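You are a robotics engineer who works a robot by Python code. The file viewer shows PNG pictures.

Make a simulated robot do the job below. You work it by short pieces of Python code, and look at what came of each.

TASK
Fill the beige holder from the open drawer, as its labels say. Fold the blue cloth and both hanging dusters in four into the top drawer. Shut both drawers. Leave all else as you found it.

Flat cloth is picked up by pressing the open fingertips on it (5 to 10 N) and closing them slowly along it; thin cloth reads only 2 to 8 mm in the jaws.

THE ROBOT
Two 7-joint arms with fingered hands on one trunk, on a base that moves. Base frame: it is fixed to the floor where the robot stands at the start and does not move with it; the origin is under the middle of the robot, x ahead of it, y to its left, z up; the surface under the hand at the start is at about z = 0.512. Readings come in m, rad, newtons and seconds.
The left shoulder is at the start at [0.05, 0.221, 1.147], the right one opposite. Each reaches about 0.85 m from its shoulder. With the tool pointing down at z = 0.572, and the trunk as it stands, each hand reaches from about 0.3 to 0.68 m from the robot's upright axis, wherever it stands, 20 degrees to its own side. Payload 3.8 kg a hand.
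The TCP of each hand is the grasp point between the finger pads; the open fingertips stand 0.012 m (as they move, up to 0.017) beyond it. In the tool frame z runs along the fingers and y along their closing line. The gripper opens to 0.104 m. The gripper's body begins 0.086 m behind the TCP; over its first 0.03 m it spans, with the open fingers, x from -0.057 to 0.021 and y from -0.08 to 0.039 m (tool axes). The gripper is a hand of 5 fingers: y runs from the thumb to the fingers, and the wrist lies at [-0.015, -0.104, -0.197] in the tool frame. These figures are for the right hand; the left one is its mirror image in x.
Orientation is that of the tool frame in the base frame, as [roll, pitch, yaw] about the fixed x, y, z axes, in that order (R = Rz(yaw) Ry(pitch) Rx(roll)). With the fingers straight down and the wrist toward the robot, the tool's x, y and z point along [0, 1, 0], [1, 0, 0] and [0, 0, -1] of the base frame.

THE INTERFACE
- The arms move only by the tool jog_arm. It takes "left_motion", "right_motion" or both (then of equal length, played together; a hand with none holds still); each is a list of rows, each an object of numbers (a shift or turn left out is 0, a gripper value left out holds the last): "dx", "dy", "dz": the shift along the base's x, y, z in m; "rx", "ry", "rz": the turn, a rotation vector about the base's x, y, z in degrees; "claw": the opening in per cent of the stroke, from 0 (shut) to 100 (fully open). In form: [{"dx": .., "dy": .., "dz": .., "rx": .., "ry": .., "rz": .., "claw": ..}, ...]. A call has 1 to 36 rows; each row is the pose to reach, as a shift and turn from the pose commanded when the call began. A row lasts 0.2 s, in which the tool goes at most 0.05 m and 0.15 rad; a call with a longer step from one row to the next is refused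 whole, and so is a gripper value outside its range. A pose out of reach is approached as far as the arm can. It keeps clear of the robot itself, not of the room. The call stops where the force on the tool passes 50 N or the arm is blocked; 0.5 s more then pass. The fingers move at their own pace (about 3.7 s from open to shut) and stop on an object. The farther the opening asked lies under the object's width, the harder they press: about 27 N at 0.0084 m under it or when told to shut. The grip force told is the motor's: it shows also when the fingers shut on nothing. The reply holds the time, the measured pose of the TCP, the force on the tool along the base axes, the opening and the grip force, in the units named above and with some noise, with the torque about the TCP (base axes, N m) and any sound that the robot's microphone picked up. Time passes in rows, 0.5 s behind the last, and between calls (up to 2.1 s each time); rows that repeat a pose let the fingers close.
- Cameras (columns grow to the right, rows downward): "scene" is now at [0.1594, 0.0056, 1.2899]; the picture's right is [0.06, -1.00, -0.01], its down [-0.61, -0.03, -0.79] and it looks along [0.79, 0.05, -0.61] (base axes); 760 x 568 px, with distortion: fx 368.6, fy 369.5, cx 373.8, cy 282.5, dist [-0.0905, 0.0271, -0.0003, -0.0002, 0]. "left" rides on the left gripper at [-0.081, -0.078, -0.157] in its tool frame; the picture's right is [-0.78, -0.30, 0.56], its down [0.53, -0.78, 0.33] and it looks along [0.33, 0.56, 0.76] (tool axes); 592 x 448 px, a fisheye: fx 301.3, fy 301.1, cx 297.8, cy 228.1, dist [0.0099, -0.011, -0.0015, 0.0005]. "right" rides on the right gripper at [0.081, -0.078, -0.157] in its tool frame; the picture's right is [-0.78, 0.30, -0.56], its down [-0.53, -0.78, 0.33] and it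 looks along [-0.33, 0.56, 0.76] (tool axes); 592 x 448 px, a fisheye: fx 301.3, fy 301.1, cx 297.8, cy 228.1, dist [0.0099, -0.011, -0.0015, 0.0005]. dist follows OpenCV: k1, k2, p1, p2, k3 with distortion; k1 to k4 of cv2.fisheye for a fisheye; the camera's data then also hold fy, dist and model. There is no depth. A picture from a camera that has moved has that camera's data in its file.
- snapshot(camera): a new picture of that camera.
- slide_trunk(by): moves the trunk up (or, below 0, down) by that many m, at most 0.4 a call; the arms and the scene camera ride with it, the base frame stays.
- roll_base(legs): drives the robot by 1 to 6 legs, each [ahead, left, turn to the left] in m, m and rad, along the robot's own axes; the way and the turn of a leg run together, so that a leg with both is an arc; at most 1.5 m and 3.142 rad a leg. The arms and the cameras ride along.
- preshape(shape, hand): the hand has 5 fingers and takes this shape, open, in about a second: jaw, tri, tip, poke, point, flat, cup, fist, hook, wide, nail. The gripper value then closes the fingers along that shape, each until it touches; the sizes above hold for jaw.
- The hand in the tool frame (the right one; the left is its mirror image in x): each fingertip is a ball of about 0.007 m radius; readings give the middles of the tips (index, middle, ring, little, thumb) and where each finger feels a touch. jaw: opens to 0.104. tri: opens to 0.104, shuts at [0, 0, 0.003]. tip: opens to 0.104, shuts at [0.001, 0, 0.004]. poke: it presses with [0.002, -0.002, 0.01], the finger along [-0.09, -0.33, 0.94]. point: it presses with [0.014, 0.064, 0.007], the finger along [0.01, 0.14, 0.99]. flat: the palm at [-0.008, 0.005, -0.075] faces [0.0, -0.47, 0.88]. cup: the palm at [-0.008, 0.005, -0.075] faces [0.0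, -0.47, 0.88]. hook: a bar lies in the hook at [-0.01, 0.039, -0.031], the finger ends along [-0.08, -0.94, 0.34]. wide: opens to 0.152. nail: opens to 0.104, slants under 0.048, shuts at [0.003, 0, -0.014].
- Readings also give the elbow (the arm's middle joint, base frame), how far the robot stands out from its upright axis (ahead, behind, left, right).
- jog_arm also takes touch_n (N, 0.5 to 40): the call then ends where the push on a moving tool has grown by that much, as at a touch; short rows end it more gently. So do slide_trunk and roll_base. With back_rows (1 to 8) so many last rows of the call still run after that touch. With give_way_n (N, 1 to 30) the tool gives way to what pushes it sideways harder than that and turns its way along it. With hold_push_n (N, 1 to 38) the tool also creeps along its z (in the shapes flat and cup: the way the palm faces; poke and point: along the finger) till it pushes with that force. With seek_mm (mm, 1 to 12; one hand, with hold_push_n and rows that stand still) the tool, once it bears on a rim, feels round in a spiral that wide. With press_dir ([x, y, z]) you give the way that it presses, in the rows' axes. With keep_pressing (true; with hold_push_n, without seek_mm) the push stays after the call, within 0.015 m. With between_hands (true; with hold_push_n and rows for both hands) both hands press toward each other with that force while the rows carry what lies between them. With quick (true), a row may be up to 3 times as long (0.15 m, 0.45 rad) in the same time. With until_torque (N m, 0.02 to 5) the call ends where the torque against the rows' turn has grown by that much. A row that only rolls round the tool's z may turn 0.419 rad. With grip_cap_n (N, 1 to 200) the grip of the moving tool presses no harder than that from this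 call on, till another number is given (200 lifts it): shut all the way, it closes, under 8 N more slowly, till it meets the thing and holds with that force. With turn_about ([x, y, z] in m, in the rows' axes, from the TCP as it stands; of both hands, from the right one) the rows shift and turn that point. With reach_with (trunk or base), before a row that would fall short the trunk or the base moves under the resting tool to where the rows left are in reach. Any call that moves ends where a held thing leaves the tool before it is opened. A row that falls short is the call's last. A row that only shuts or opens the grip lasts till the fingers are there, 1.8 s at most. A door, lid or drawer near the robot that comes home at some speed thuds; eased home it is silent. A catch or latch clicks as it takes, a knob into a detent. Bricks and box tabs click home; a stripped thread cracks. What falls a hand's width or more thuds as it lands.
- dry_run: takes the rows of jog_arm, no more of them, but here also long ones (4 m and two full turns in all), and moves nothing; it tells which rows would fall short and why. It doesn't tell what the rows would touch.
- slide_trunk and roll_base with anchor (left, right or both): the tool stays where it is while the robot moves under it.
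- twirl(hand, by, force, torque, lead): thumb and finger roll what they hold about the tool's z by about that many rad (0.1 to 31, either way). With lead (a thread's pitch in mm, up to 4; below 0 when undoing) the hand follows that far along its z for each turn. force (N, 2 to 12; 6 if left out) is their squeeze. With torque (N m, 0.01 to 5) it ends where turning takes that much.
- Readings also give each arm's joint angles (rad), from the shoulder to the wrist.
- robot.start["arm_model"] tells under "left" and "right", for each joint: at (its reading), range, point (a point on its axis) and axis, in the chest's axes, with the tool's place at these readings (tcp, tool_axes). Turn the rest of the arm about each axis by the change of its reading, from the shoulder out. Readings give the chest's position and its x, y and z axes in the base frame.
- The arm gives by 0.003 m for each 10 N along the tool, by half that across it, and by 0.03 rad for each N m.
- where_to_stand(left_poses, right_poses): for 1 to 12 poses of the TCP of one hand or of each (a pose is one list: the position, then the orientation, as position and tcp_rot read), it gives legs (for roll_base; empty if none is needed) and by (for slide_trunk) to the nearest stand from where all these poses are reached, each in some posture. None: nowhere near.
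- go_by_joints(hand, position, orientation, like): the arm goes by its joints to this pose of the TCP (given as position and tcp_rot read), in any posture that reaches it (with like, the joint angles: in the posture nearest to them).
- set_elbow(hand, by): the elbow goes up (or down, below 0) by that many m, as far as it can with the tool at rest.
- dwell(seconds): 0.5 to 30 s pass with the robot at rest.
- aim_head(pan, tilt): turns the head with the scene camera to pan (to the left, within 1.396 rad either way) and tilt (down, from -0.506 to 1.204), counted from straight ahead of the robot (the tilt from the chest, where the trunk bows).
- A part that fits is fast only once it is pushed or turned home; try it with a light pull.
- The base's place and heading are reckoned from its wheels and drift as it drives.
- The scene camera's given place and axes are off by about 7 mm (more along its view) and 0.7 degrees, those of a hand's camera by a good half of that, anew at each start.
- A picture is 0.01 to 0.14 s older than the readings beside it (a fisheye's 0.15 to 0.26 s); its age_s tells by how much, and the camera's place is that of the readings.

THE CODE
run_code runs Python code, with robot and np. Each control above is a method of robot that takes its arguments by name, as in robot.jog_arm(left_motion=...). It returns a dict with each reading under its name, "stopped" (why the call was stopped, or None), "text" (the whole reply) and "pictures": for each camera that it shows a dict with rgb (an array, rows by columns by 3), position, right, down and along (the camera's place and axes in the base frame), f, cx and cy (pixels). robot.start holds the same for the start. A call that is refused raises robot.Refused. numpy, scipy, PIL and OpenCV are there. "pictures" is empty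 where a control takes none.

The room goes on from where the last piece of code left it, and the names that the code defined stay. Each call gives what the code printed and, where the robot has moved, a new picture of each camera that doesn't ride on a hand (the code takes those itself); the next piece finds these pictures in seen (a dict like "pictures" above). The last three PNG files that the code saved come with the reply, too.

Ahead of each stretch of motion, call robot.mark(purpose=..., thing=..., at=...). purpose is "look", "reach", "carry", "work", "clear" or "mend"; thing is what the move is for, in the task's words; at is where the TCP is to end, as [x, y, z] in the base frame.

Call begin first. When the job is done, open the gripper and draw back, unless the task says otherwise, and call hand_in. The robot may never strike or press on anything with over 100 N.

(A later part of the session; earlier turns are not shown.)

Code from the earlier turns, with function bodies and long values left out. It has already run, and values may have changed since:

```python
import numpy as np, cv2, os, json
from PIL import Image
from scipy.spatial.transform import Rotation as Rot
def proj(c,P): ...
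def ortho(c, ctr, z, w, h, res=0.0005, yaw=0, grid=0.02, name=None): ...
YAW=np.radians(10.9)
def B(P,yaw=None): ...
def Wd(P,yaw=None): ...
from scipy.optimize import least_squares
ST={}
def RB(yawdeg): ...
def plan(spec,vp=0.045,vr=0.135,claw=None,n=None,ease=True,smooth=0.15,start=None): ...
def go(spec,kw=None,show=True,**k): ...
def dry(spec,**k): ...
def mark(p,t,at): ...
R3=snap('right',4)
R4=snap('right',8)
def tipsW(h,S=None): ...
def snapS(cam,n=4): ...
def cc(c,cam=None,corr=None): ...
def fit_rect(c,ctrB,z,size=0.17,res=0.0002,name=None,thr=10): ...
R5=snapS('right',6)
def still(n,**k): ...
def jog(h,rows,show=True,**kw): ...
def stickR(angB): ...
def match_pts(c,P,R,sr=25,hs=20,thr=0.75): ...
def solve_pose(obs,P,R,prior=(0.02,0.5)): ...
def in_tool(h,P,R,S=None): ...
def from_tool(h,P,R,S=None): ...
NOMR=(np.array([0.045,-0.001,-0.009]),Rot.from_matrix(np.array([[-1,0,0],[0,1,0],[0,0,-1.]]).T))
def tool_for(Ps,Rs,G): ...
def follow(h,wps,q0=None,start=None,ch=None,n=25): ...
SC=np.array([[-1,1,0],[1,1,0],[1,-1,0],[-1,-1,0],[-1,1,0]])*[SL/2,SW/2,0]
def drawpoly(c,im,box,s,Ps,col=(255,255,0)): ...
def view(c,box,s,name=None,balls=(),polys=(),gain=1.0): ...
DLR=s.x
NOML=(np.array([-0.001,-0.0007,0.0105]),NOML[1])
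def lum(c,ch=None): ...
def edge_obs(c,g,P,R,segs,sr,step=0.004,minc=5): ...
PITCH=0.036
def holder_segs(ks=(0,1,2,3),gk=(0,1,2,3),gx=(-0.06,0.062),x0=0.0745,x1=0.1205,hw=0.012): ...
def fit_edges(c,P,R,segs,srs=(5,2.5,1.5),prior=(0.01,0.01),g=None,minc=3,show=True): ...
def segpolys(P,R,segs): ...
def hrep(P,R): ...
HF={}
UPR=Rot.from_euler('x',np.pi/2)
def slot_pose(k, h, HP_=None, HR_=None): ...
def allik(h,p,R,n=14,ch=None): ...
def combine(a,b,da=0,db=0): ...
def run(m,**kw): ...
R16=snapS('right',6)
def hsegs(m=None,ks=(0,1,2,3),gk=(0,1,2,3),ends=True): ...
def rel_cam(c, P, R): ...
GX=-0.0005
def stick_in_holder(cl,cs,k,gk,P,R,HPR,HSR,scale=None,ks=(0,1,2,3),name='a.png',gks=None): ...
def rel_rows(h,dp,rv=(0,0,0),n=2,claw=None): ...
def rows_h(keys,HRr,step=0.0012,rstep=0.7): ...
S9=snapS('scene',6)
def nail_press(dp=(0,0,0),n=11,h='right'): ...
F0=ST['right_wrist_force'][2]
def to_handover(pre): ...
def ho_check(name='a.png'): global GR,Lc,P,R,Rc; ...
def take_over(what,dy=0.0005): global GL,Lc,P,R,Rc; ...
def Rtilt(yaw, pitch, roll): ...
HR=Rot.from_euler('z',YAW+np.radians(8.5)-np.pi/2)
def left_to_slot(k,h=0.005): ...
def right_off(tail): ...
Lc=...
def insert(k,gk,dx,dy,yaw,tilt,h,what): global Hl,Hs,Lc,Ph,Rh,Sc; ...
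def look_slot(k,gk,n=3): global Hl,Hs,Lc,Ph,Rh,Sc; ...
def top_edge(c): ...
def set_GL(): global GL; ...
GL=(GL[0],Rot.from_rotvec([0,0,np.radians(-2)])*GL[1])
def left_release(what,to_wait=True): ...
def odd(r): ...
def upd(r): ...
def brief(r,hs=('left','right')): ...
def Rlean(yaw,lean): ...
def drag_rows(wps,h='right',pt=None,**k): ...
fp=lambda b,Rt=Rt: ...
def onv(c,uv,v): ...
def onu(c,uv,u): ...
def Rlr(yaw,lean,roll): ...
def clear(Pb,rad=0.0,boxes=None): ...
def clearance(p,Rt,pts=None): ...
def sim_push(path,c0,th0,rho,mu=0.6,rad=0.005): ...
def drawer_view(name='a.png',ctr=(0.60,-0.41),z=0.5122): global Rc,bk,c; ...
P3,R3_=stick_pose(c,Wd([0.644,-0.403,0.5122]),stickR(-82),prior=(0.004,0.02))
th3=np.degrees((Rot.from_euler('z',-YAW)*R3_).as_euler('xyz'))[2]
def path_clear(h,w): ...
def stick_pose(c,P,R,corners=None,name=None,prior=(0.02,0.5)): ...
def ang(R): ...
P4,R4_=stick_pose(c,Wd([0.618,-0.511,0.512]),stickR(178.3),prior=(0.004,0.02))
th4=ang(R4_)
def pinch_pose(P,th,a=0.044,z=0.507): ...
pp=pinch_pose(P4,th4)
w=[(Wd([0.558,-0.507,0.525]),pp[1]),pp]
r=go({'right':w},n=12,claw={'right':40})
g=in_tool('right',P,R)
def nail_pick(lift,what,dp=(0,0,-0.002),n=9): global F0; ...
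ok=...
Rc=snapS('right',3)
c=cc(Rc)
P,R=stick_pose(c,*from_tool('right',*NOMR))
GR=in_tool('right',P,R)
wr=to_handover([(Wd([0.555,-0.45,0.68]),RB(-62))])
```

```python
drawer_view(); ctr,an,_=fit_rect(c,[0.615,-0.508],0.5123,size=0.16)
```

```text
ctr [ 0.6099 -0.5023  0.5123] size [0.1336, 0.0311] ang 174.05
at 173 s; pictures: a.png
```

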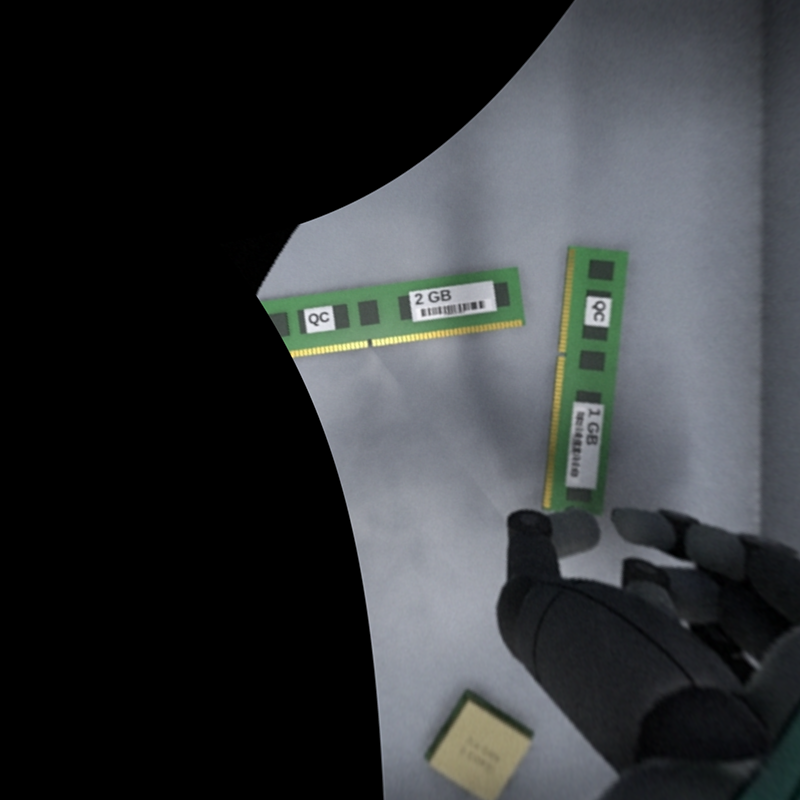

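```python
P4,R4_=stick_pose(c,Wd(ctr),stickR(an),prior=(0.004,0.02)); th4=ang(R4_)
def pinch_pose(P,th,a=0.04,z=0.5075,lean=2.0):
    Rt=Rlean(th+90,lean); p=P+Rot.from_euler('z',YAW+np.radians(th)).apply([a,0.0012,0]); p[2]=z; return p,Rt
pp=pinch_pose(P4,th4,a=0.037); w=[(Wd([0.558,-0.498,0.522]),pp[1]),pp]; print(B(pp[0]),path_clear('right',w))
mark("mend","1 GB memory stick",pp[0])
r=go({'right':w},n=9,claw={'right':40})
Rc=snapS('right',3); c=cc(Rc); P,R=stick_pose(c,P4,R4_); g=in_tool('right',P,R); print(B(P),g[0],np.degrees((g[1]*NOMR[1].inv()).as_rotvec()),r['right_fingertips'][0],r['right_fingertips'][4])
F0=ST['right_wrist_force'][2]; r=nail_press((0,0,-0.002),n=9)
```

```text
pts 24 res 0.09
[ 0.573  -0.5001  0.5075] [0.049 0.01  0.072]
t 175.2 stopped: None
  right B [ 0.5733 -0.5002  0.5076] F [-0.5, 0.4, 0.4]  w 0.0416 gf 0.1 elb [ 0.34 -0.21  0.86] q [-0.26  0.52  0.46  1.28 -0.04 -0.92  1.48] touch None
pts 22 res 0.15
[ 0.6097 -0.5025  0.5124] [ 0.0365 -0.001  -0.0048] [ 0.9102 -0.3384  0.1522] [0.0012, 0.028, -0.0141] [0.0008, -0.0289, -0.016]
t 177.4 stopped: None
  right B [ 0.5731 -0.5     0.5046] F [-0.7, -0.1, 2.6] [-0.86, 0.42, 2.96] w 0.0419 gf 0.0 elb [ 0.34 -0.21  0.86] q [-0.25  0.52  0.45  1.26 -0.05 -0.92  1.48] touch [None, None, None, None, [-0.0014, -0.0301, -0.0066]]
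at 177 s; pictures: scene
```

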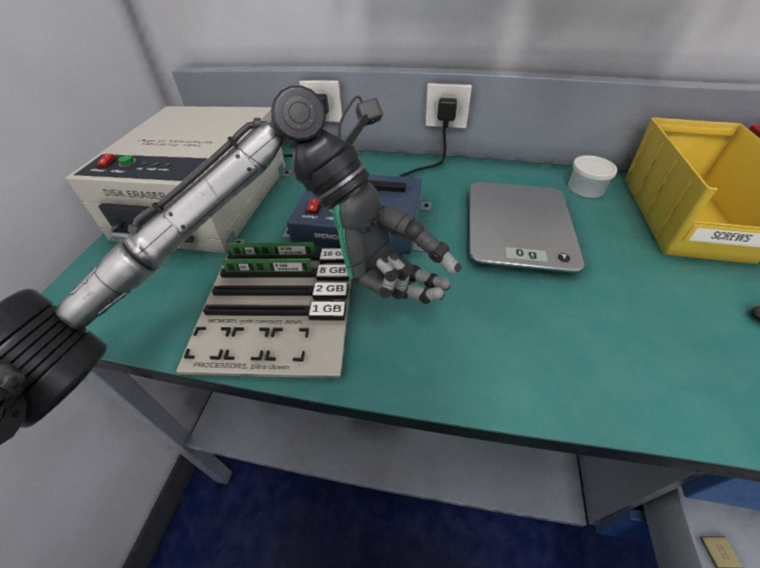

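```python
rv=np.degrees((Rlean(th4+90,1.0)*Rlean(th4+90,2.0).inv()).as_rotvec())
r=jog('right',rel_rows('right',(0,0,0),rv,n=1)*5,hold_push_n=4.5)
r=jog('right',still(2,claw=0),hold_push_n=4.5,grip_cap_n=5)
mark("carry","1 GB memory stick",Wd([0.555,-0.49,0.535]))
r=jog('right',[dict(zip(['dx','dy','dz'],map(float,Wd(v)))) for v in [(0,0,0.003),(0,0,0.007),(-0.003,0,0.012),(-0.01,0.002,0.02),(-0.018,0.005,0.03)]])
Rc=snapS('right',3); c=cc(Rc)
P,R=stick_pose(c,*from_tool('right',np.array([0.037,-0.001,-0.009]),NOMR[1])); GR=in_tool('right',P,R); print(B(P),GR[0],np.degrees((GR[1]*NOMR[1].inv()).as_rotvec()))
wr=to_handover([(Wd([0.555,-0.45,0.68]),RB(-62))])
print(follow('right',wr,n=40)[:4],path_clear('right',wr)); dry({'right':wr},vp=0.04,vr=0.125)
view(c,(100,130,400,380),2.5,'a.png');
```

```text
t 178.6 stopped: None
  right B [ 0.5731 -0.5002  0.5041] F [-0.7, -0.1, 3.4] [-0.32, -0.01, 3.69] w 0.0421 gf 0.0 elb [ 0.35 -0.21  0.86] q [-0.25  0.53  0.45  1.25 -0.02 -0.92  1.46] touch [None, None, None, None, [-0.0016, -0.0248, -0.0065]]
t 180.5 stopped: None
  right B [ 0.5727 -0.5     0.5042] F [-0.5, 1.0, 4.0] [-0.5, 1.47, 4.67] w 0.0237 gf 4.9 elb [ 0.34 -0.21  0.86] q [-0.25  0.53  0.45  1.25 -0.02 -0.92  1.46] touch [[-0.0004, 0.0139, -0.0083], None, None, None, [0.0037, -0.0162, -0.0086]]
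t 182.0 stopped: None
  right B [ 0.5547 -0.4953  0.5325] F [-0.4, 0.1, 0.3]  w 0.0232 gf 4.7 elb [ 0.31 -0.21  0.87] q [-0.37  0.51  0.53  1.42  0.02 -0.98  1.44] touch [[-0.0018, 0.014, -0.0082], None, None, None, [0.0037, -0.016, -0.0078]]
pts 22 res 0.26
[ 0.5916 -0.4986  0.5422] [ 0.037  -0.0001 -0.0099] [-0.3534  3.6405  3.2871]
(array([-1.1019,  2.1782,  1.1847,  1.9935,  1.9858, -0.4903, -0.5328]), np.float64(0.00013414393177868568), np.float64(0.050000000000000044), np.float64(0.8707102551631427)) [0.055 0.007 0.09 ]
29 rows: every row is in reach
right fingertips at the last pose, as now bent (base frame): [[0.817, 0.296, 0.916], [0.821, 0.263, 0.954], [0.836, 0.257, 0.96], [0.848, 0.254, 0.966], [0.813, 0.257, 0.908]]
at 182 s; pictures: scene, a.png
```

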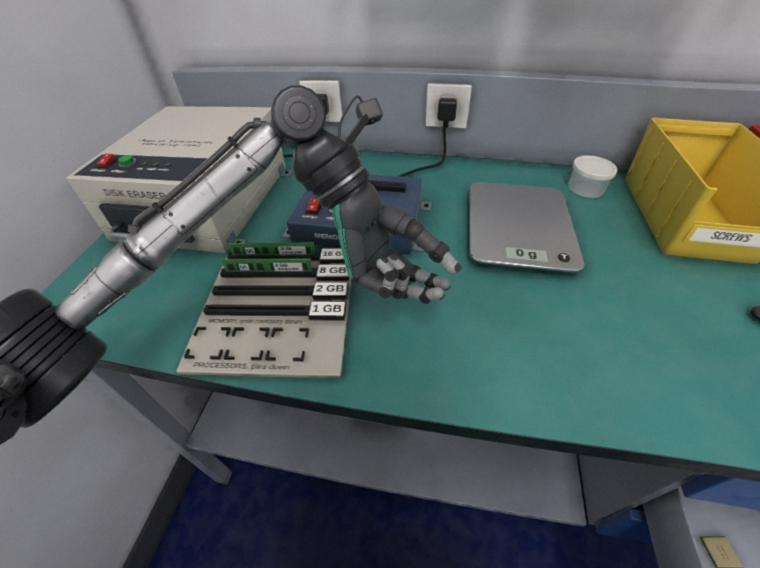

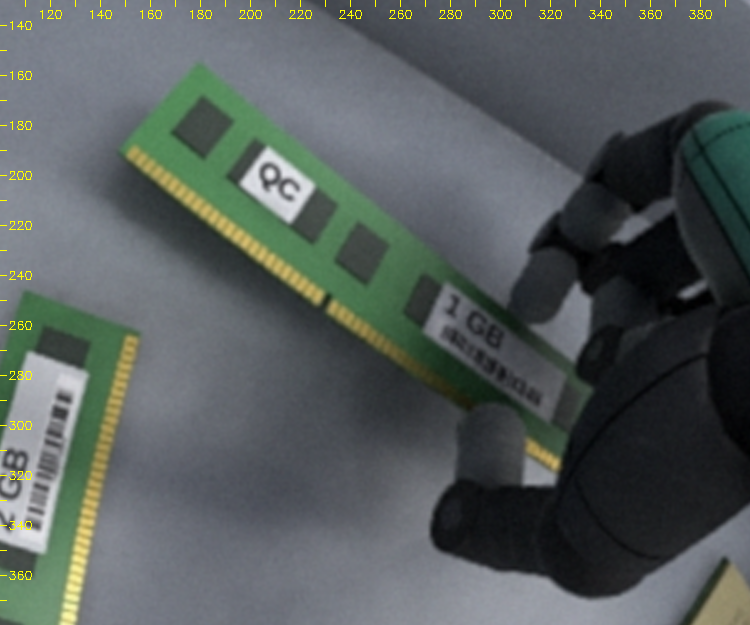

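```python
wr=to_handover([(Wd([0.546,-0.45,0.68]),RB(-60))]); print(path_clear('right',wr))
mark("carry","1 GB memory stick, to the left hand",wr[-1][0])
r=go({'right':wr},vp=0.04,vr=0.125); ho_check()
```

```text
[0.055 0.007 0.09 ]
t 188.4 stopped: None
  right B [0.8567 0.1218 0.8981] F [-1.6, -1.4, -0.6]  w 0.023 gf 4.7 elb [ 0.62 -0.27  1.16] q [-0.93  2.23  0.99  1.99  2.18 -0.4  -0.65] touch [[-0.0021, 0.0126, -0.0071], None, None, None, [0.0015, -0.0167, -0.0084]]
pts 23 res 0.1
in right [ 0.0352 -0.0014 -0.0093] in left [-0.0046 -0.004   0.0486] [-1.0853 -2.1487  0.7281]
at 188 s; pictures: scene, a.png
```

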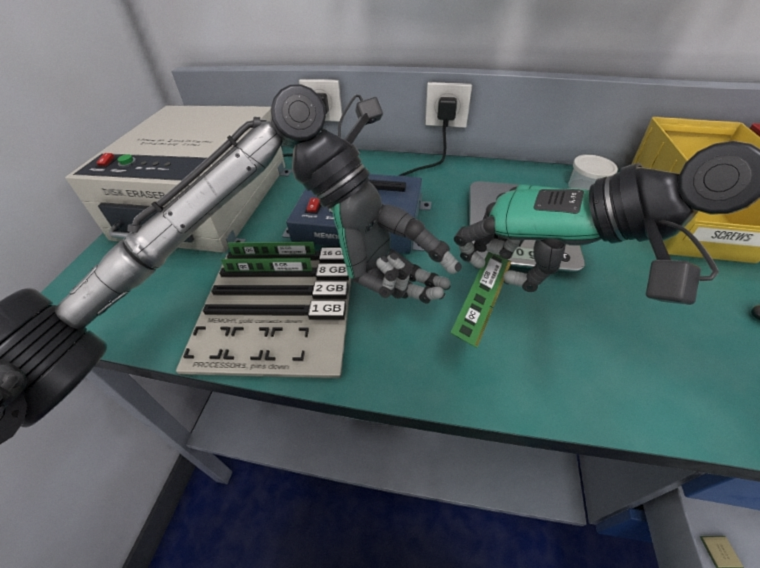

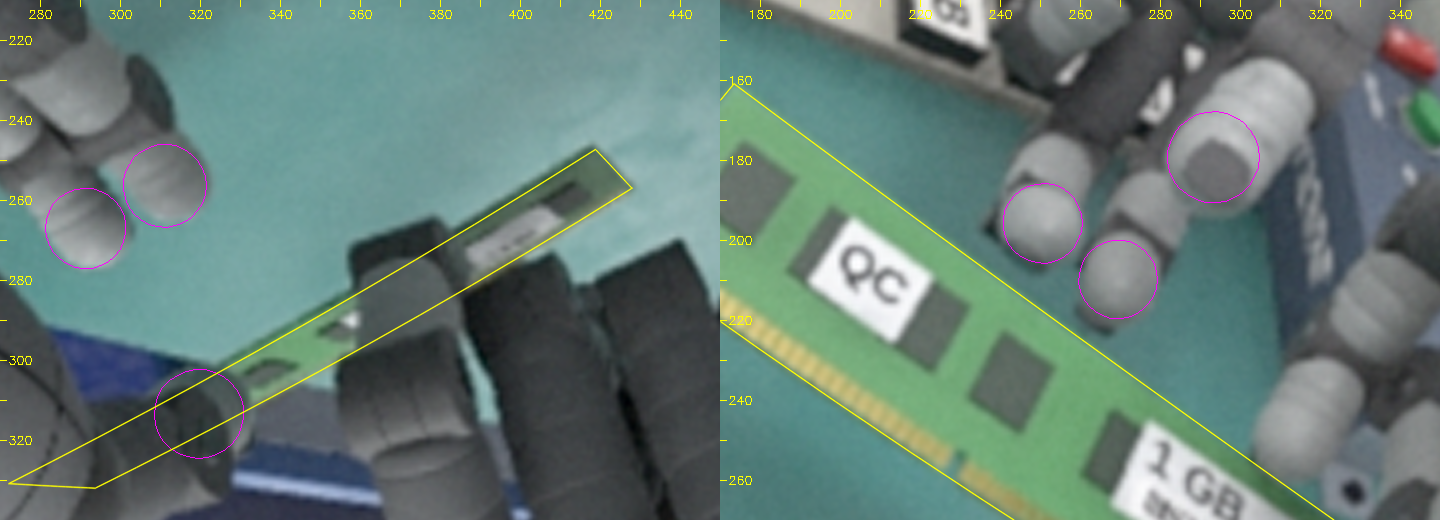

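```python
def take_over(what,dy=0.0002,dx=0.0,cap=10):
    global GL,P,R,Lc,Rc
    pl,Rl=tool_for(P-DLR,R,(NOML[0]+[dx,dy,0],NOML[1]))
    mark("reach",what,pl)
    rows=plan({'left':[(pl,Rl)]},vp=0.015,claw={'left':16})['left_motion']; rows+=[dict(rows[-1]),dict(rows[-1],claw=0)]
    r=jog('left',rows,grip_cap_n=cap)
    if sum(t is not None for t in r.get('left_touch',[]))<3: print('NO GRIP'); return False
    mark("clear",what,ST['right_position'])
    r=jog('right',still(1,claw=41),show=False); print(r['left_touch'],r['left_fingertips'])
    Lc=snapS('left',3); Rc=snapS('right',3)
    P,R=stick_pose(cc(Rc),P,R); GL=in_tool('left',P-DLR,R); print('stick in left tool',GL[0],np.degrees((GL[1]*NOML[1].inv()).as_rotvec()))
    view(cc(Lc),(270,200,440,330),4,'a.png',[],[P-DLR+R.apply(SC)],1.4); return True
ok=take_over("1 GB memory stick",dx=-0.006)
pp=pinch_pose(P3,th3,a=0.041,lean=1.0); print(B(pp[0]))
wl=left_to_slot(0,h=0.004); wr=right_off([(Wd([0.605,-0.435,0.70]),pp[1]),(Wd([0.63,-0.445,0.58]),pp[1]),(pp[0]+[0,0,0.025],pp[1])]); wr[2]=(Wd([0.60,-0.40,0.88]),RB(5))
print(follow('left',wl)[1:4],follow('right',wr,n=40)[:4],path_clear('right',wr[:]))
m=combine(plan({'left':wl},n=19),plan({'right':wr},claw={'right':40}),da=2)
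t=robot.dry_run(**m)['text']; print(t[:160])
```

```text
t 190.7 stopped: None
  left B [0.8202 0.1426 0.9109] F [-0.7, -0.2, -0.4] [-0.59, 0.29, -0.61] w 0.0 gf 9.7 elb [0.64 0.53 0.95] q [ 1.11  0.56 -0.82  1.79  1.57 -1.57  2.26] touch [[-0.0091, 0.0009, 0.0046], [0.0077, 0.0015, 0.0044], None, None, [0.0002, -0.0018, 0.0034]]
[[-0.0076, 0.0015, 0.0042], [0.0092, 0.0009, 0.0051], None, None, [-0.0003, -0.0017, 0.0029]] [[-0.0077, 0.0063, 0.0042], [0.0092, 0.0058, 0.0039], [0.0243, -0.0055, -0.0648], [0.0373, -0.0062, -0.0699], [-0.0005, -0.0065, 0.0028]]
pts 20 res 0.18
stick in left tool [-0.0068 -0.0006  0.0095] [ 0.8847  0.8728 -1.9565]
[ 0.6501 -0.4468  0.5075]
(np.float64(3.0660371208989214e-05), np.float64(0.12730356575647273), np.float64(0.9469158508957493)) (array([-0.0833,  0.5501,  0.7397,  1.0137,  1.3328, -1.0135, -1.3935]), np.float64(0.00012752521901504565), np.float64(0.22064040512437888), np.float64(0.8569563970880864)) [0.019 0.111 0.067]
every row is in reach
left fingertips at the last pose, as now bent (base frame): [[0.73, 0.57, 0.863], [0.725, 0.586, 0.863], [0.708, 0.599, 0.931], [0.703, 0.
at 192 s; pictures: scene, a.png
```

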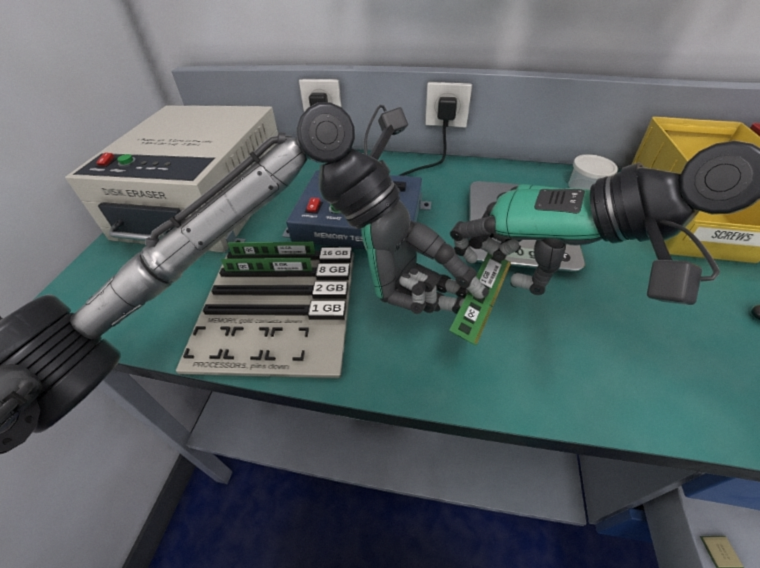

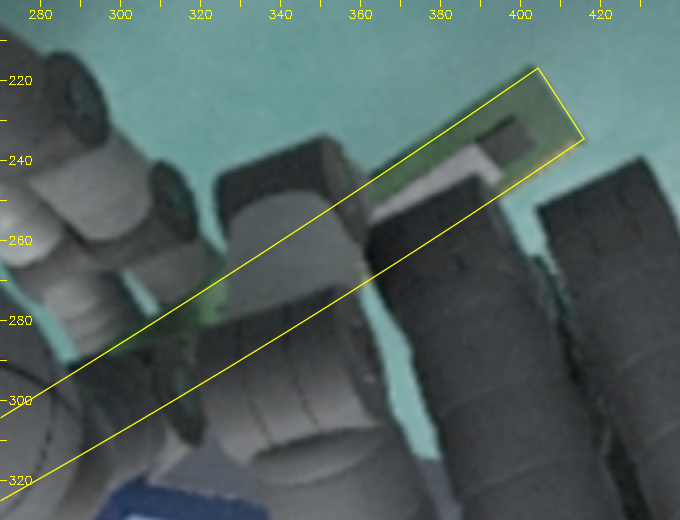

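```python
wr=right_off([(Wd([0.595,-0.435,0.70]),pp[1]),(Wd([0.608,-0.442,0.60]),pp[1]),(pp[0]+[0,0,0.02],pp[1])]); wr[2]=(Wd([0.60,-0.40,0.88]),RB(5))
m=combine(plan({'left':wl},n=19),plan({'right':wr},claw={'right':40}),da=2)
mark("carry","1 GB memory stick",wl[-1][0]); r=run(m)
look_slot(0,(1,),n=5)
```

```text
t 197.5 stopped: None
  left B [0.8178 0.4285 0.8664] F [0.0, -0.1, 0.1]  w 0.0 gf 9.8 elb [0.48 0.68 1.06] q [ 1.03  1.44 -0.92  2.38  0.86 -1.23  1.14] touch [[-0.0083, 0.0024, 0.0034], [0.0089, 0.0005, 0.0045], None, None, [0.0, -0.0023, 0.0037]]
  right B [ 0.6505 -0.4477  0.5278] F [-0.8, -0.4, 0.0]  w 0.0417 gf 0.0 elb [ 0.39 -0.22  0.86] q [-0.06  0.56  0.73  0.98  1.33 -1.01 -1.41] touch None
 edges 133 res 0.11 [0.8202 0.4195 0.8378] [ 0.9  -0.68  8.37]
 edges 130 res 0.19 [0.8096 0.4204 0.8432] [0.07 1.07 9.2 ]
pts [5, 6] res 0.2 scale 0.992
prior lower corners mm [[-68.0, -0.8, 4.7], [64.8, -0.6, 3.7]] rot [-0.51  0.44  0.06]
fit lower corners mm [[-67.6, -1.6, 3.4], [64.1, -0.1, 3.9]] rot [-1.87 -0.25  0.67]
at 197 s; pictures: scene, a.png
```

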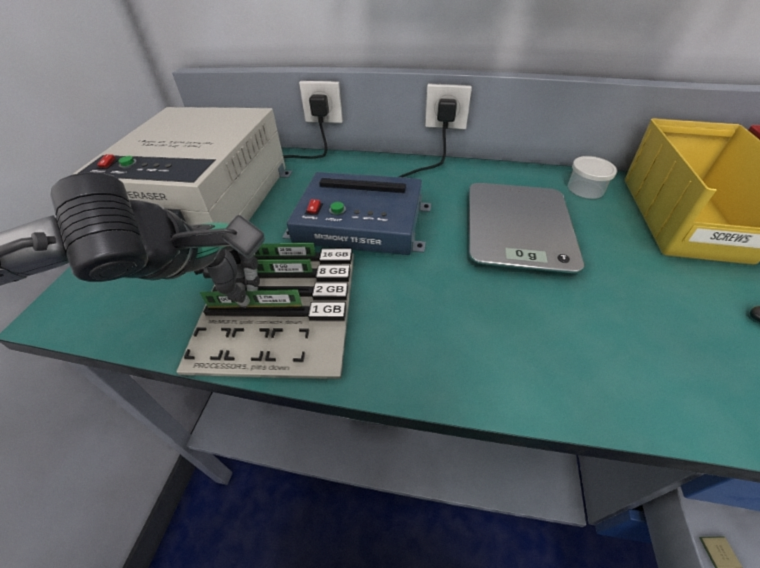

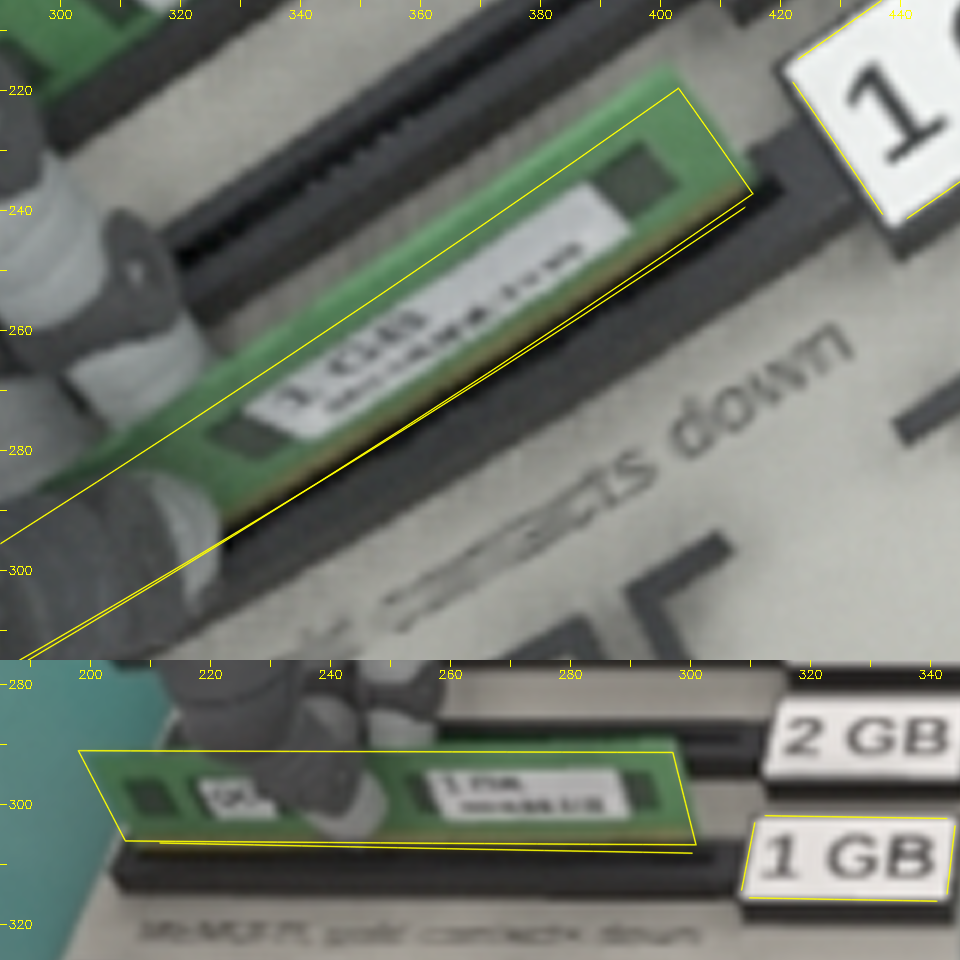

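```python
HS_FIX=fit_edges(cc(S9),*HF['S5'],hsegs(ks=(0,1,2),gk=(0,1,2)),srs=(2.5,1.5),prior=(0.01,(0.003,0.003,0.05)),minc=2); hrep(*HS_FIX)
def stick_in_holder(cl,cs,k,gk,P,R,HPR,HSR,scale=0.992,ks=(0,1,2,3),name='a.png'):
    Hl=fit_edges(cc(cl),HPR[0],Rot.from_euler('z',YAW)*Rot.from_euler('xyz',np.radians([0.75,0.2,8.45-90])),hsegs(ks=ks,gk=gk),prior=(0.01,(0.002,0.002,0.01))); hrep(*Hl)
    Hs=fit_edges(cc(cs),*HS_FIX,hsegs(gk=gk),srs=(1.5,),prior=(0.0003,(0.0003,0.0003,0.0003)),minc=2); hrep(*Hs)
    a,b=rel_cam(cc(cl),*Hl),rel_cam(cc(cs),*Hs); Ph,Rh=Hl[1].inv().apply(P-Hl[0]),Hl[1].inv()*R; P0,R0=Ph,Rh
    for sr in (30,14,8):
        obs=[(c,)+match_pts(c,Ph,Rh,sr,thr=0.6) for c in (a,b)]; obs=[o for o in obs if len(o[1])]
        def f(x):
            Rn=Rot.from_rotvec(x[3:6])*R0
            return np.concatenate([(proj(c,P0+x[:3]+Rn.apply(X*scale))-U).ravel() for c,X,U in obs]+[0.3*x[:3]/0.006,0.3*x[3:6]/np.array([0.03,0.01,0.03])])
        s=least_squares(f,np.zeros(6),loss='soft_l1',f_scale=0.3,x_scale=[.001]*3+[.01]*3); Ph=P0+s.x[:3]; Rh=Rot.from_rotvec(s.x[3:6])*R0
    print('pts',[len(o[1]) for o in obs],'res',np.median(np.abs(s.fun)).round(2))
    for nm,(p_,r_,z) in [('prior',(P0,R0,1)),('fit',(Ph,Rh,scale))]:
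        E=p_+r_.apply(np.array([[-0.0664,-0.015,-0.0008],[0.0664,-0.015,-0.0008]])*z)-[GX,k*PITCH,0]
        print(nm,'lower corners mm',(E*1e3).round(1).tolist(),'rot',np.degrees((r_*UPR.inv()).as_rotvec()).round(2))
    o=[Ph+Rh.apply(SC*scale*0.996)]+segpolys(np.zeros(3),Rot.identity(),hsegs(ks=(k,),gk=(k,)))
    u=proj(b,Ph).astype(int)
    Image.fromarray(np.vstack([view(a,(290,205,450,315),5,polys=o,gain=1.4),view(b,(u[0]-64,u[1]-22,u[0]+96,u[1]+28),5,polys=o,gain=1.4)])).save(name)
    return Hl,Hs,Ph,Rh,scale
look_slot(0,(0,1),n=5)
```

```text
edges 177 res 0.09 [0.8096 0.4201 0.8425] [-0.7   0.33  9.44]
 edges 156 res 0.14 [0.82   0.4194 0.8377] [ 0.94 -0.78  8.45]
 edges 161 res 0.28 [0.8062 0.4189 0.846 ] [-0.7   0.33  9.45]
pts [6, 17] res 0.25
prior lower corners mm [[-68.1, -0.5, 5.0], [64.7, -0.5, 3.7]] rot [-0.56  0.54 -0.01]
fit lower corners mm [[-67.0, 1.6, -1.9], [64.6, 0.3, 3.3]] rot [-2.31 -2.24 -0.63]
at 197 s; pictures: a.png
```

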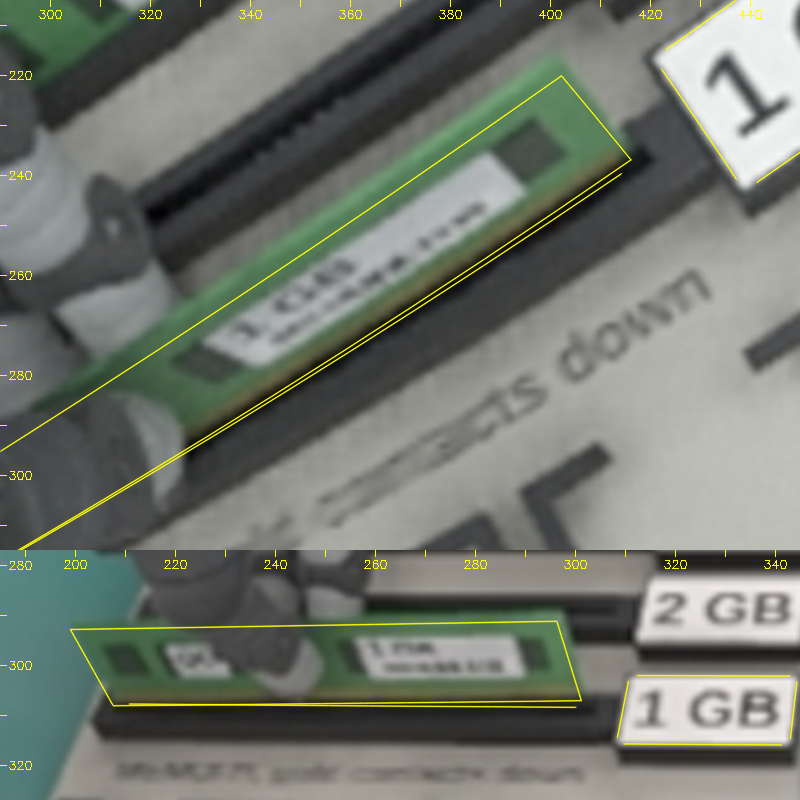

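```python
def insert(k,gk,dx,dy,yaw,tilt,h,what):
    z0=ST['left_position'][2]; mark("work",what+" into its slot",np.array(ST['left_position'])-[0,0,0.011+h])
    rows=rows_h([(dx,dy,-h+0.001,0,1.2+tilt,yaw),(dx,dy,-h-0.0025,0,1.2+tilt,yaw),(dx,dy,-h-0.0055,0,tilt,yaw),(dx,dy,-h-0.013,0,tilt,yaw)],HR,step=0.0014)
    r=jog('left',rows,touch_n=3); print(len(rows),'sank',z0-r['left_position'][2],'expected',h+0.0103,r['left_torque'])
    look_slot(k,gk)
insert(0,(1,),0.0017,-0.0002,0.0,-0.1,0.0038,"1 GB memory stick")
```

```text
!! stopped in row 15 (left hand): the force on the tool changed by as much as was asked; the commanded pose now lies on the row's line, as far along as the tool got
t 201.1 stopped: stopped in row 15 (left hand): the force on the tool changed by as much as was asked; the 
  left B [0.8177 0.4265 0.8527] F [-0.1, 0.3, 1.8]  w 0.0 gf 10.0 elb [0.49 0.68 1.06] q [ 1.    1.43 -0.94  2.38  0.81 -1.22  1.15] touch [[-0.0071, 0.0019, 0.0043], [0.0095, 0.0012, 0.0036], None, None, [0.0003, -0.0028, 0.0027]]
15 sank 0.013699999999999934 expected 0.0141 [-0.01, 0.02, -0.02]
 edges 131 res 0.1 [0.8199 0.4196 0.8372] [ 0.94 -0.81  8.39]
 edges 132 res 0.25 [0.8094 0.4201 0.8427] [-0.7   0.34  9.44]
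pts [5, 15] res 0.21
prior lower corners mm [[-66.2, -1.0, -8.0], [66.6, -1.2, -9.7]] rot [-0.55  0.74 -0.07]
fit lower corners mm [[-66.5, -1.2, -11.2], [65.2, 0.6, -12.4]] rot [-2.06  0.54  0.8 ]
at 201 s; pictures: scene, a.png
```

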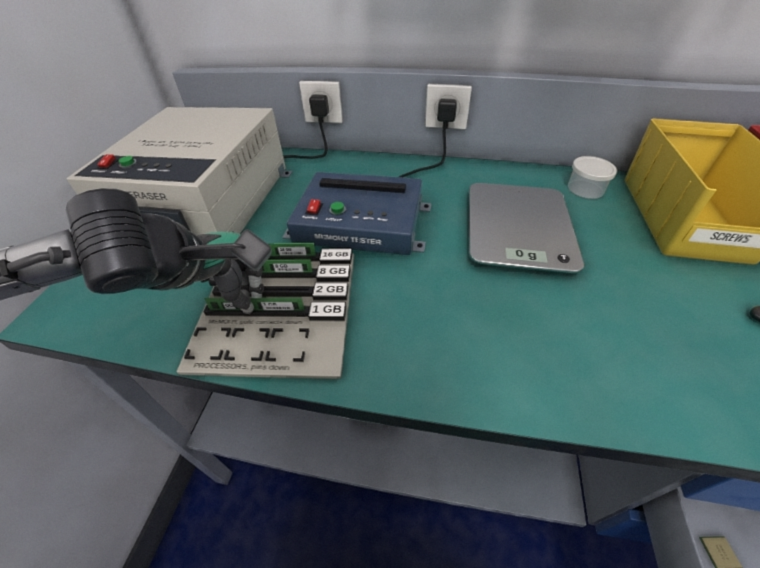

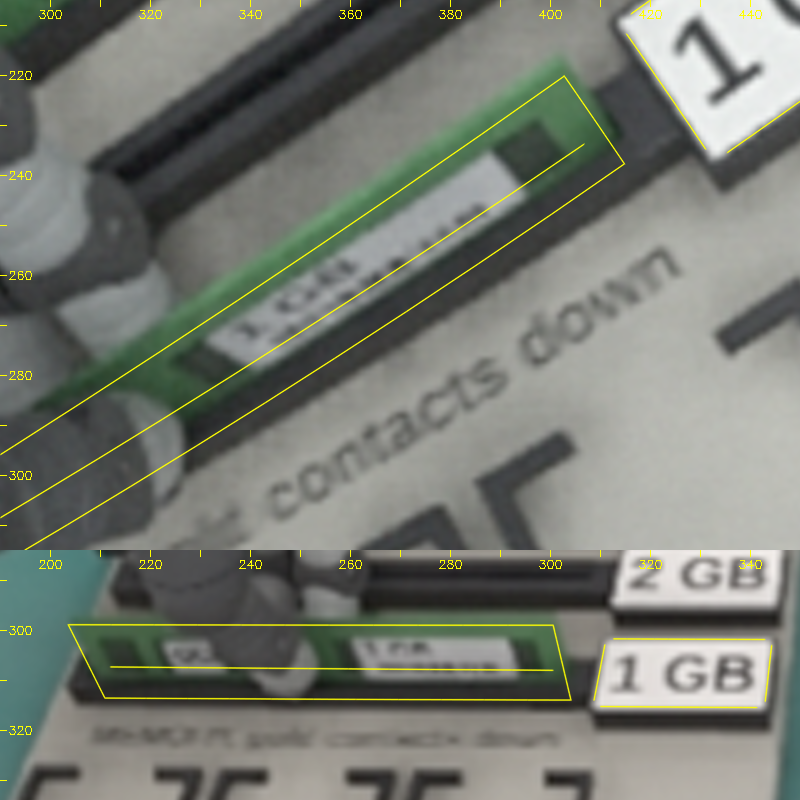

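```python
r=left_release("1 GB memory stick")
Rc=snapS('right',3); c=cc(Rc); P3,R3_=stick_pose(c,P3,R3_,prior=(0.006,0.02)); th3=ang(R3_); g=in_tool('right',P3,R3_); print(B(P3),th3,np.degrees((g[1]*NOMR[1].inv()).as_rotvec()))
pp=pinch_pose(P3,th3,a=0.039,lean=1.0,z=P3[2]-0.005); mark("reach","2 GB memory stick",pp[0])
r=go({'right':[pp]},vp=0.01)
Rc=snapS('right',3); c=cc(Rc); P,R=stick_pose(c,P3,R3_); g=in_tool('right',P,R); print(B(P),g[0],np.degrees((g[1]*NOMR[1].inv()).as_rotvec()),r['right_fingertips'][0],r['right_fingertips'][4])
r=jog('right',rel_rows('right',(0,0,-0.002),n=1)*9,hold_push_n=4.5)
```

```text
t 205.7 stopped: None
  left B [0.836  0.177  0.9176] F [-0.1, 0.1, -0.5]  w 0.0235 gf 0.3 elb [0.64 0.54 0.96] q [ 1.14  0.61 -0.81  1.7   1.67 -1.61  2.15] touch None
pts 24 res 0.1
[ 0.6433 -0.407   0.5116] -82.50296260532397 [ 0.906  -0.1293  0.8084]
t 206.8 stopped: None
  right B [ 0.6492 -0.4449  0.5064] F [-0.9, -1.2, 0.1]  w 0.0417 gf 0.1 elb [ 0.4  -0.22  0.85] q [-0.01  0.55  0.72  0.87  1.34 -0.98 -1.49] touch None
pts 23 res 0.13
[ 0.643  -0.4068  0.5108] [ 0.0386 -0.001  -0.0044] [ 0.809  -0.3464  0.3473] [0.0009, 0.0278, -0.0126] [0.0006, -0.0294, -0.0152]
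t 208.8 stopped: None
  right B [ 0.6499 -0.445   0.5034] F [-1.5, 0.0, 3.3] [-2.1, -0.13, 4.39] w 0.0424 gf 0.0 elb [ 0.4  -0.22  0.85] q [ 0.    0.55  0.72  0.86  1.34 -0.97 -1.5 ] touch [None, None, None, None, [-0.0004, -0.0277, -0.0072]]
at 209 s; pictures: scene
```

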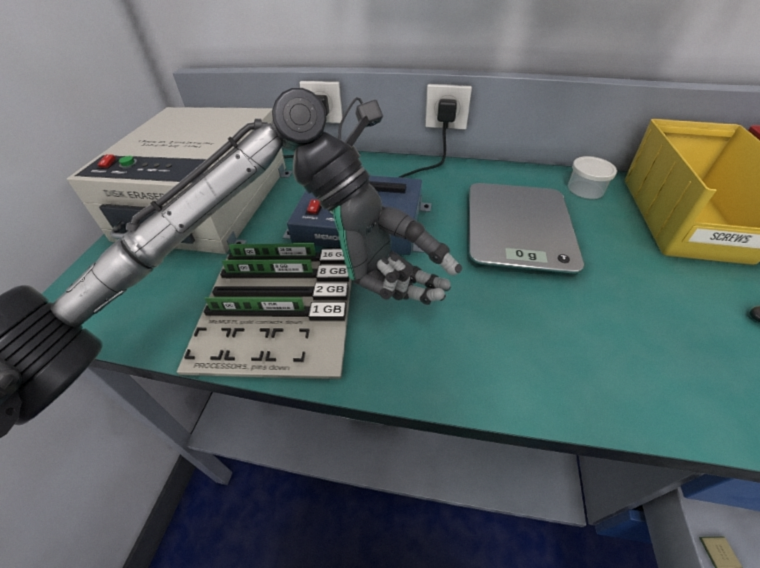

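```python
rv=np.degrees((Rlean(th3+90,0.2)*Rlean(th3+90,1.0).inv()).as_rotvec())
rows=rel_rows('right',(0,0,0),rv,n=1)*3; rows=rows+[dict(rows[-1],claw=0)]*2
r=jog('right',rows,hold_push_n=4.5,grip_cap_n=5)
mark("carry","2 GB memory stick",Wd([0.635,-0.445,0.535]))
r=jog('right',[dict(zip(['dx','dy','dz'],map(float,Wd(v)))) for v in [(0,0,0.003),(0,0,0.007),(0,0,0.013),(-0.004,0,0.021),(-0.012,0,0.03)]])
Rc=snapS('right',3); c=cc(Rc)
P,R=stick_pose(c,*from_tool('right',np.array([0.038,-0.001,-0.009]),NOMR[1])); GR=in_tool('right',P,R); print(B(P),GR[0],np.degrees((GR[1]*NOMR[1].inv()).as_rotvec()))
wr=to_handover([(Wd([0.605,-0.44,0.60]),RB(6)),(Wd([0.592,-0.43,0.70]),RB(4))]); wr[2]=(Wd([0.60,-0.39,0.875]),RB(4))
print(follow('right',wr,n=40)[:4],path_clear('right',wr)); dry({'right':wr},vp=0.04,vr=0.125)
```

```text
t 211.3 stopped: None
  right B [ 0.6495 -0.446   0.5029] F [-1.6, -0.8, 3.1] [-1.7, -0.7, 4.0] w 0.0248 gf 5.2 elb [ 0.4  -0.22  0.86] q [ 0.    0.55  0.71  0.86  1.33 -0.96 -1.49] touch [[0.0003, 0.0146, -0.0079], None, None, None, [0.0043, -0.016, -0.0088]]
t 212.7 stopped: None
  right B [ 0.6373 -0.4447  0.5313] F [-1.0, -0.7, 0.0]  w 0.0245 gf 4.8 elb [ 0.37 -0.22  0.86] q [-0.12  0.53  0.75  1.05  1.32 -1.   -1.38] touch [[-0.001, 0.0142, -0.0076], None, None, None, [0.0037, -0.0155, -0.0088]]
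pts 23 res 0.14
[ 0.6328 -0.4055  0.5417] [ 0.0394  0.0006 -0.0106] [0.3078 3.234  2.4471]
(array([-0.917 ,  2.2371,  0.9526,  1.985 ,  2.2352, -0.3761, -0.6997]), np.float64(0.00012929984338764616), np.float64(0.23495424641422225), np.float64(0.8576857393198536)) [0.033 0.114 0.073]
26 rows: every row is in reach
right fingertips at the last pose, as now bent (base frame): [[0.819, 0.293, 0.915], [0.824, 0.261, 0.952], [0.839, 0.255, 0.959], [0.85, 0.251, 0.965], [0.815, 0.256, 0.906]]
at 213 s; pictures: scene
```

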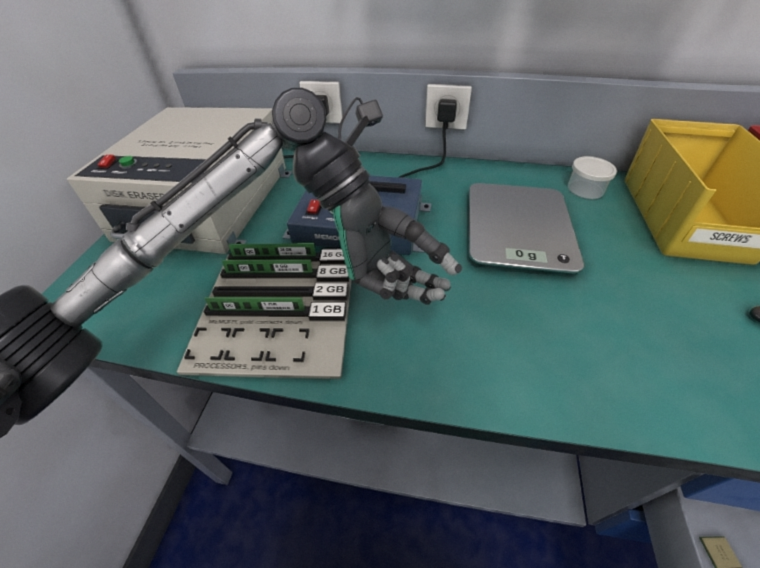

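```python
mark("carry","2 GB memory stick, to the left hand",wr[-1][0])
r=go({'right':wr},vp=0.04,vr=0.125); ho_check()
```

```text
t 218.4 stopped: None
  right B [0.8585 0.1201 0.897 ] F [-1.4, -1.5, -0.8]  w 0.0244 gf 4.9 elb [ 0.62 -0.27  1.16] q [-0.93  2.24  0.97  1.98  2.23 -0.39 -0.69] touch [[-0.0018, 0.013, -0.0082], None, None, None, [0.0041, -0.0163, -0.009]]
pts 24 res 0.16
in right [ 0.0382 -0.0002 -0.0108] in left [-0.0033 -0.0042  0.0485] [-0.2435 -0.4113 -0.6994]
at 218 s; pictures: scene, a.png
```

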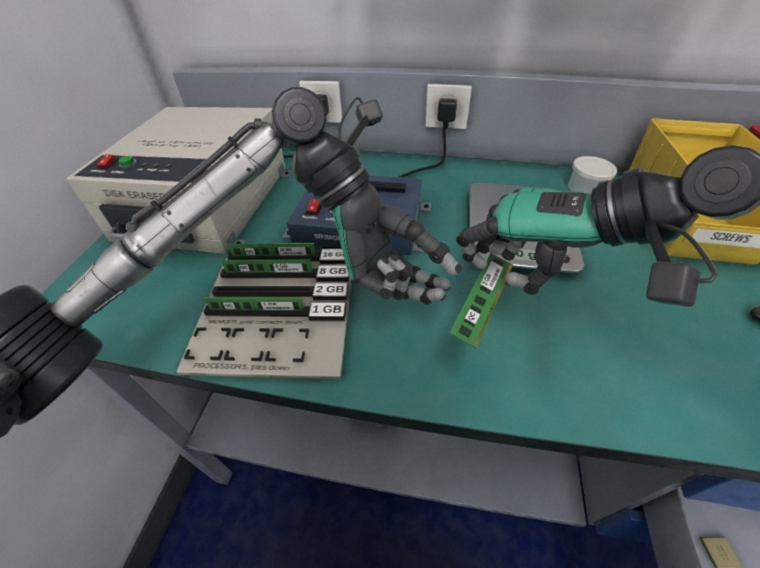

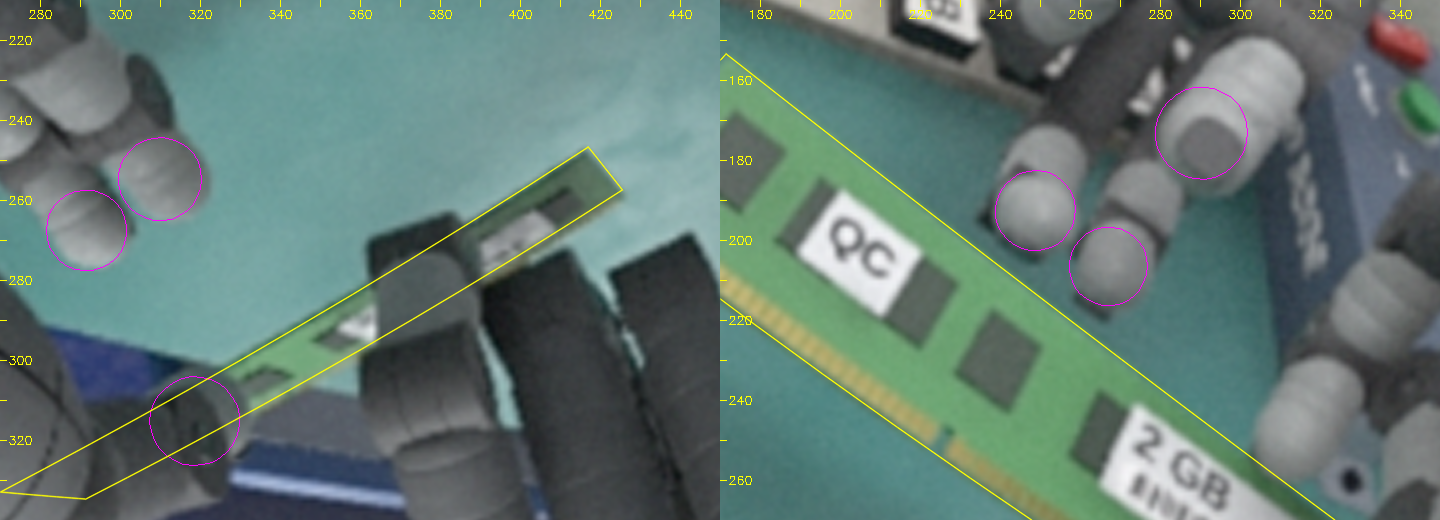

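```python
ok=take_over("2 GB memory stick",dx=-0.003)
def fit_cpu(c,ctrB,z,name=None,size=0.09,res=0.00015):
    im,back=ortho(c,Wd(ctrB),z,size,size,res=res,yaw=YAW); f=cv2.GaussianBlur(im.astype(np.float32),(0,0),2)
    sc=(f[...,0]-f[...,2]); H=im.shape[0]; thr=0.5*(np.percentile(sc,92)+np.median(sc[:20]))
    m=((sc>thr)&(f[...,0]>0.85*f[...,1])).astype(np.uint8); m=cv2.morphologyEx(m,cv2.MORPH_OPEN,np.ones((9,9)))
    cs,_=cv2.findContours(m,cv2.RETR_EXTERNAL,cv2.CHAIN_APPROX_NONE); k=max(cs,key=cv2.contourArea)
    bx=cv2.boxPoints(cv2.minAreaRect(k)); C=np.array([B(back(*p)) for p in bx]); e=C[1]-C[0]; a=np.degrees(np.arctan2(e[1],e[0]))%90
    im=im.copy(); cv2.polylines(im,[bx.astype(np.int32)],True,(255,0,255),1)
    print('cpu',C.mean(0),'size',np.linalg.norm(e).round(4),np.linalg.norm(C[2]-C[1]).round(4),'ang',round(a,1))
    if name: Image.fromarray(im).save(name)
    return C.mean(0),a,im
ims=[]
for c_,g in [(R3,(0.688,-0.31)),(R4,(0.688,-0.31)),(R5,(0.688,-0.31)),(R3,(0.461,-0.366)),(R16,(0.461,-0.366))]: ims.append(fit_cpu(cc(c_),g,0.516)[2])
h_right['cam']='right'; ims.append(fit_cpu(cc(h_right),(0.445,-0.435),0.516)[2]); fit_cpu(cc(h_right),(0.476,-0.35),0.516)
Image.fromarray(cv2.resize(np.vstack([np.hstack(ims[:3]),np.hstack(ims[3:])]),None,fx=0.6,fy=0.6)).save('b.png')
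```

```text
t 221.0 stopped: None
  left B [0.8223 0.1415 0.9107] F [0.2, -0.5, -0.4] [-0.02, -0.2, -0.59] w 0.0022 gf 10.3 elb [0.65 0.52 0.95] q [ 1.14  0.55 -0.85  1.74  1.62 -1.58  2.24] touch [[-0.009, 0.0013, 0.0041], [0.0088, 0.0011, 0.0037], None, None, [-0.0003, -0.0015, 0.0019]]
[[-0.009, 0.0007, 0.0036], [0.0076, 0.0008, 0.0032], None, None, [-0.0006, -0.0021, 0.0018]] [[-0.01, 0.0061, 0.0049], [0.0094, 0.0056, 0.0031], [0.0248, -0.0041, -0.0664], [0.0373, -0.0058, -0.0713], [-0.0002, -0.0077, 0.002]]
pts 21 res 0.16
stick in left tool [-0.0042 -0.0013  0.0103] [ 1.8592  0.8871 -0.9926]
cpu [ 0.688  -0.3107  0.516 ] size 0.0383 0.0388 ang 10.6
cpu [ 0.6881 -0.3108  0.516 ] size 0.0382 0.039 ang 10.8
cpu [ 0.6874 -0.3111  0.516 ] size 0.0381 0.0394 ang 10.3
cpu [ 0.4615 -0.3646  0.516 ] size 0.0389 0.0387 ang 34.3
cpu [ 0.4638 -0.3639  0.516 ] size 0.0378 0.0381 ang 34.3
cpu [ 0.4405 -0.4398  0.516 ] size 0.0392 0.0393 ang 58.4
cpu [ 0.4726 -0.356   0.516 ] size 0.0387 0.039 ang 34.6
at 222 s; pictures: scene, a.png, b.png
```

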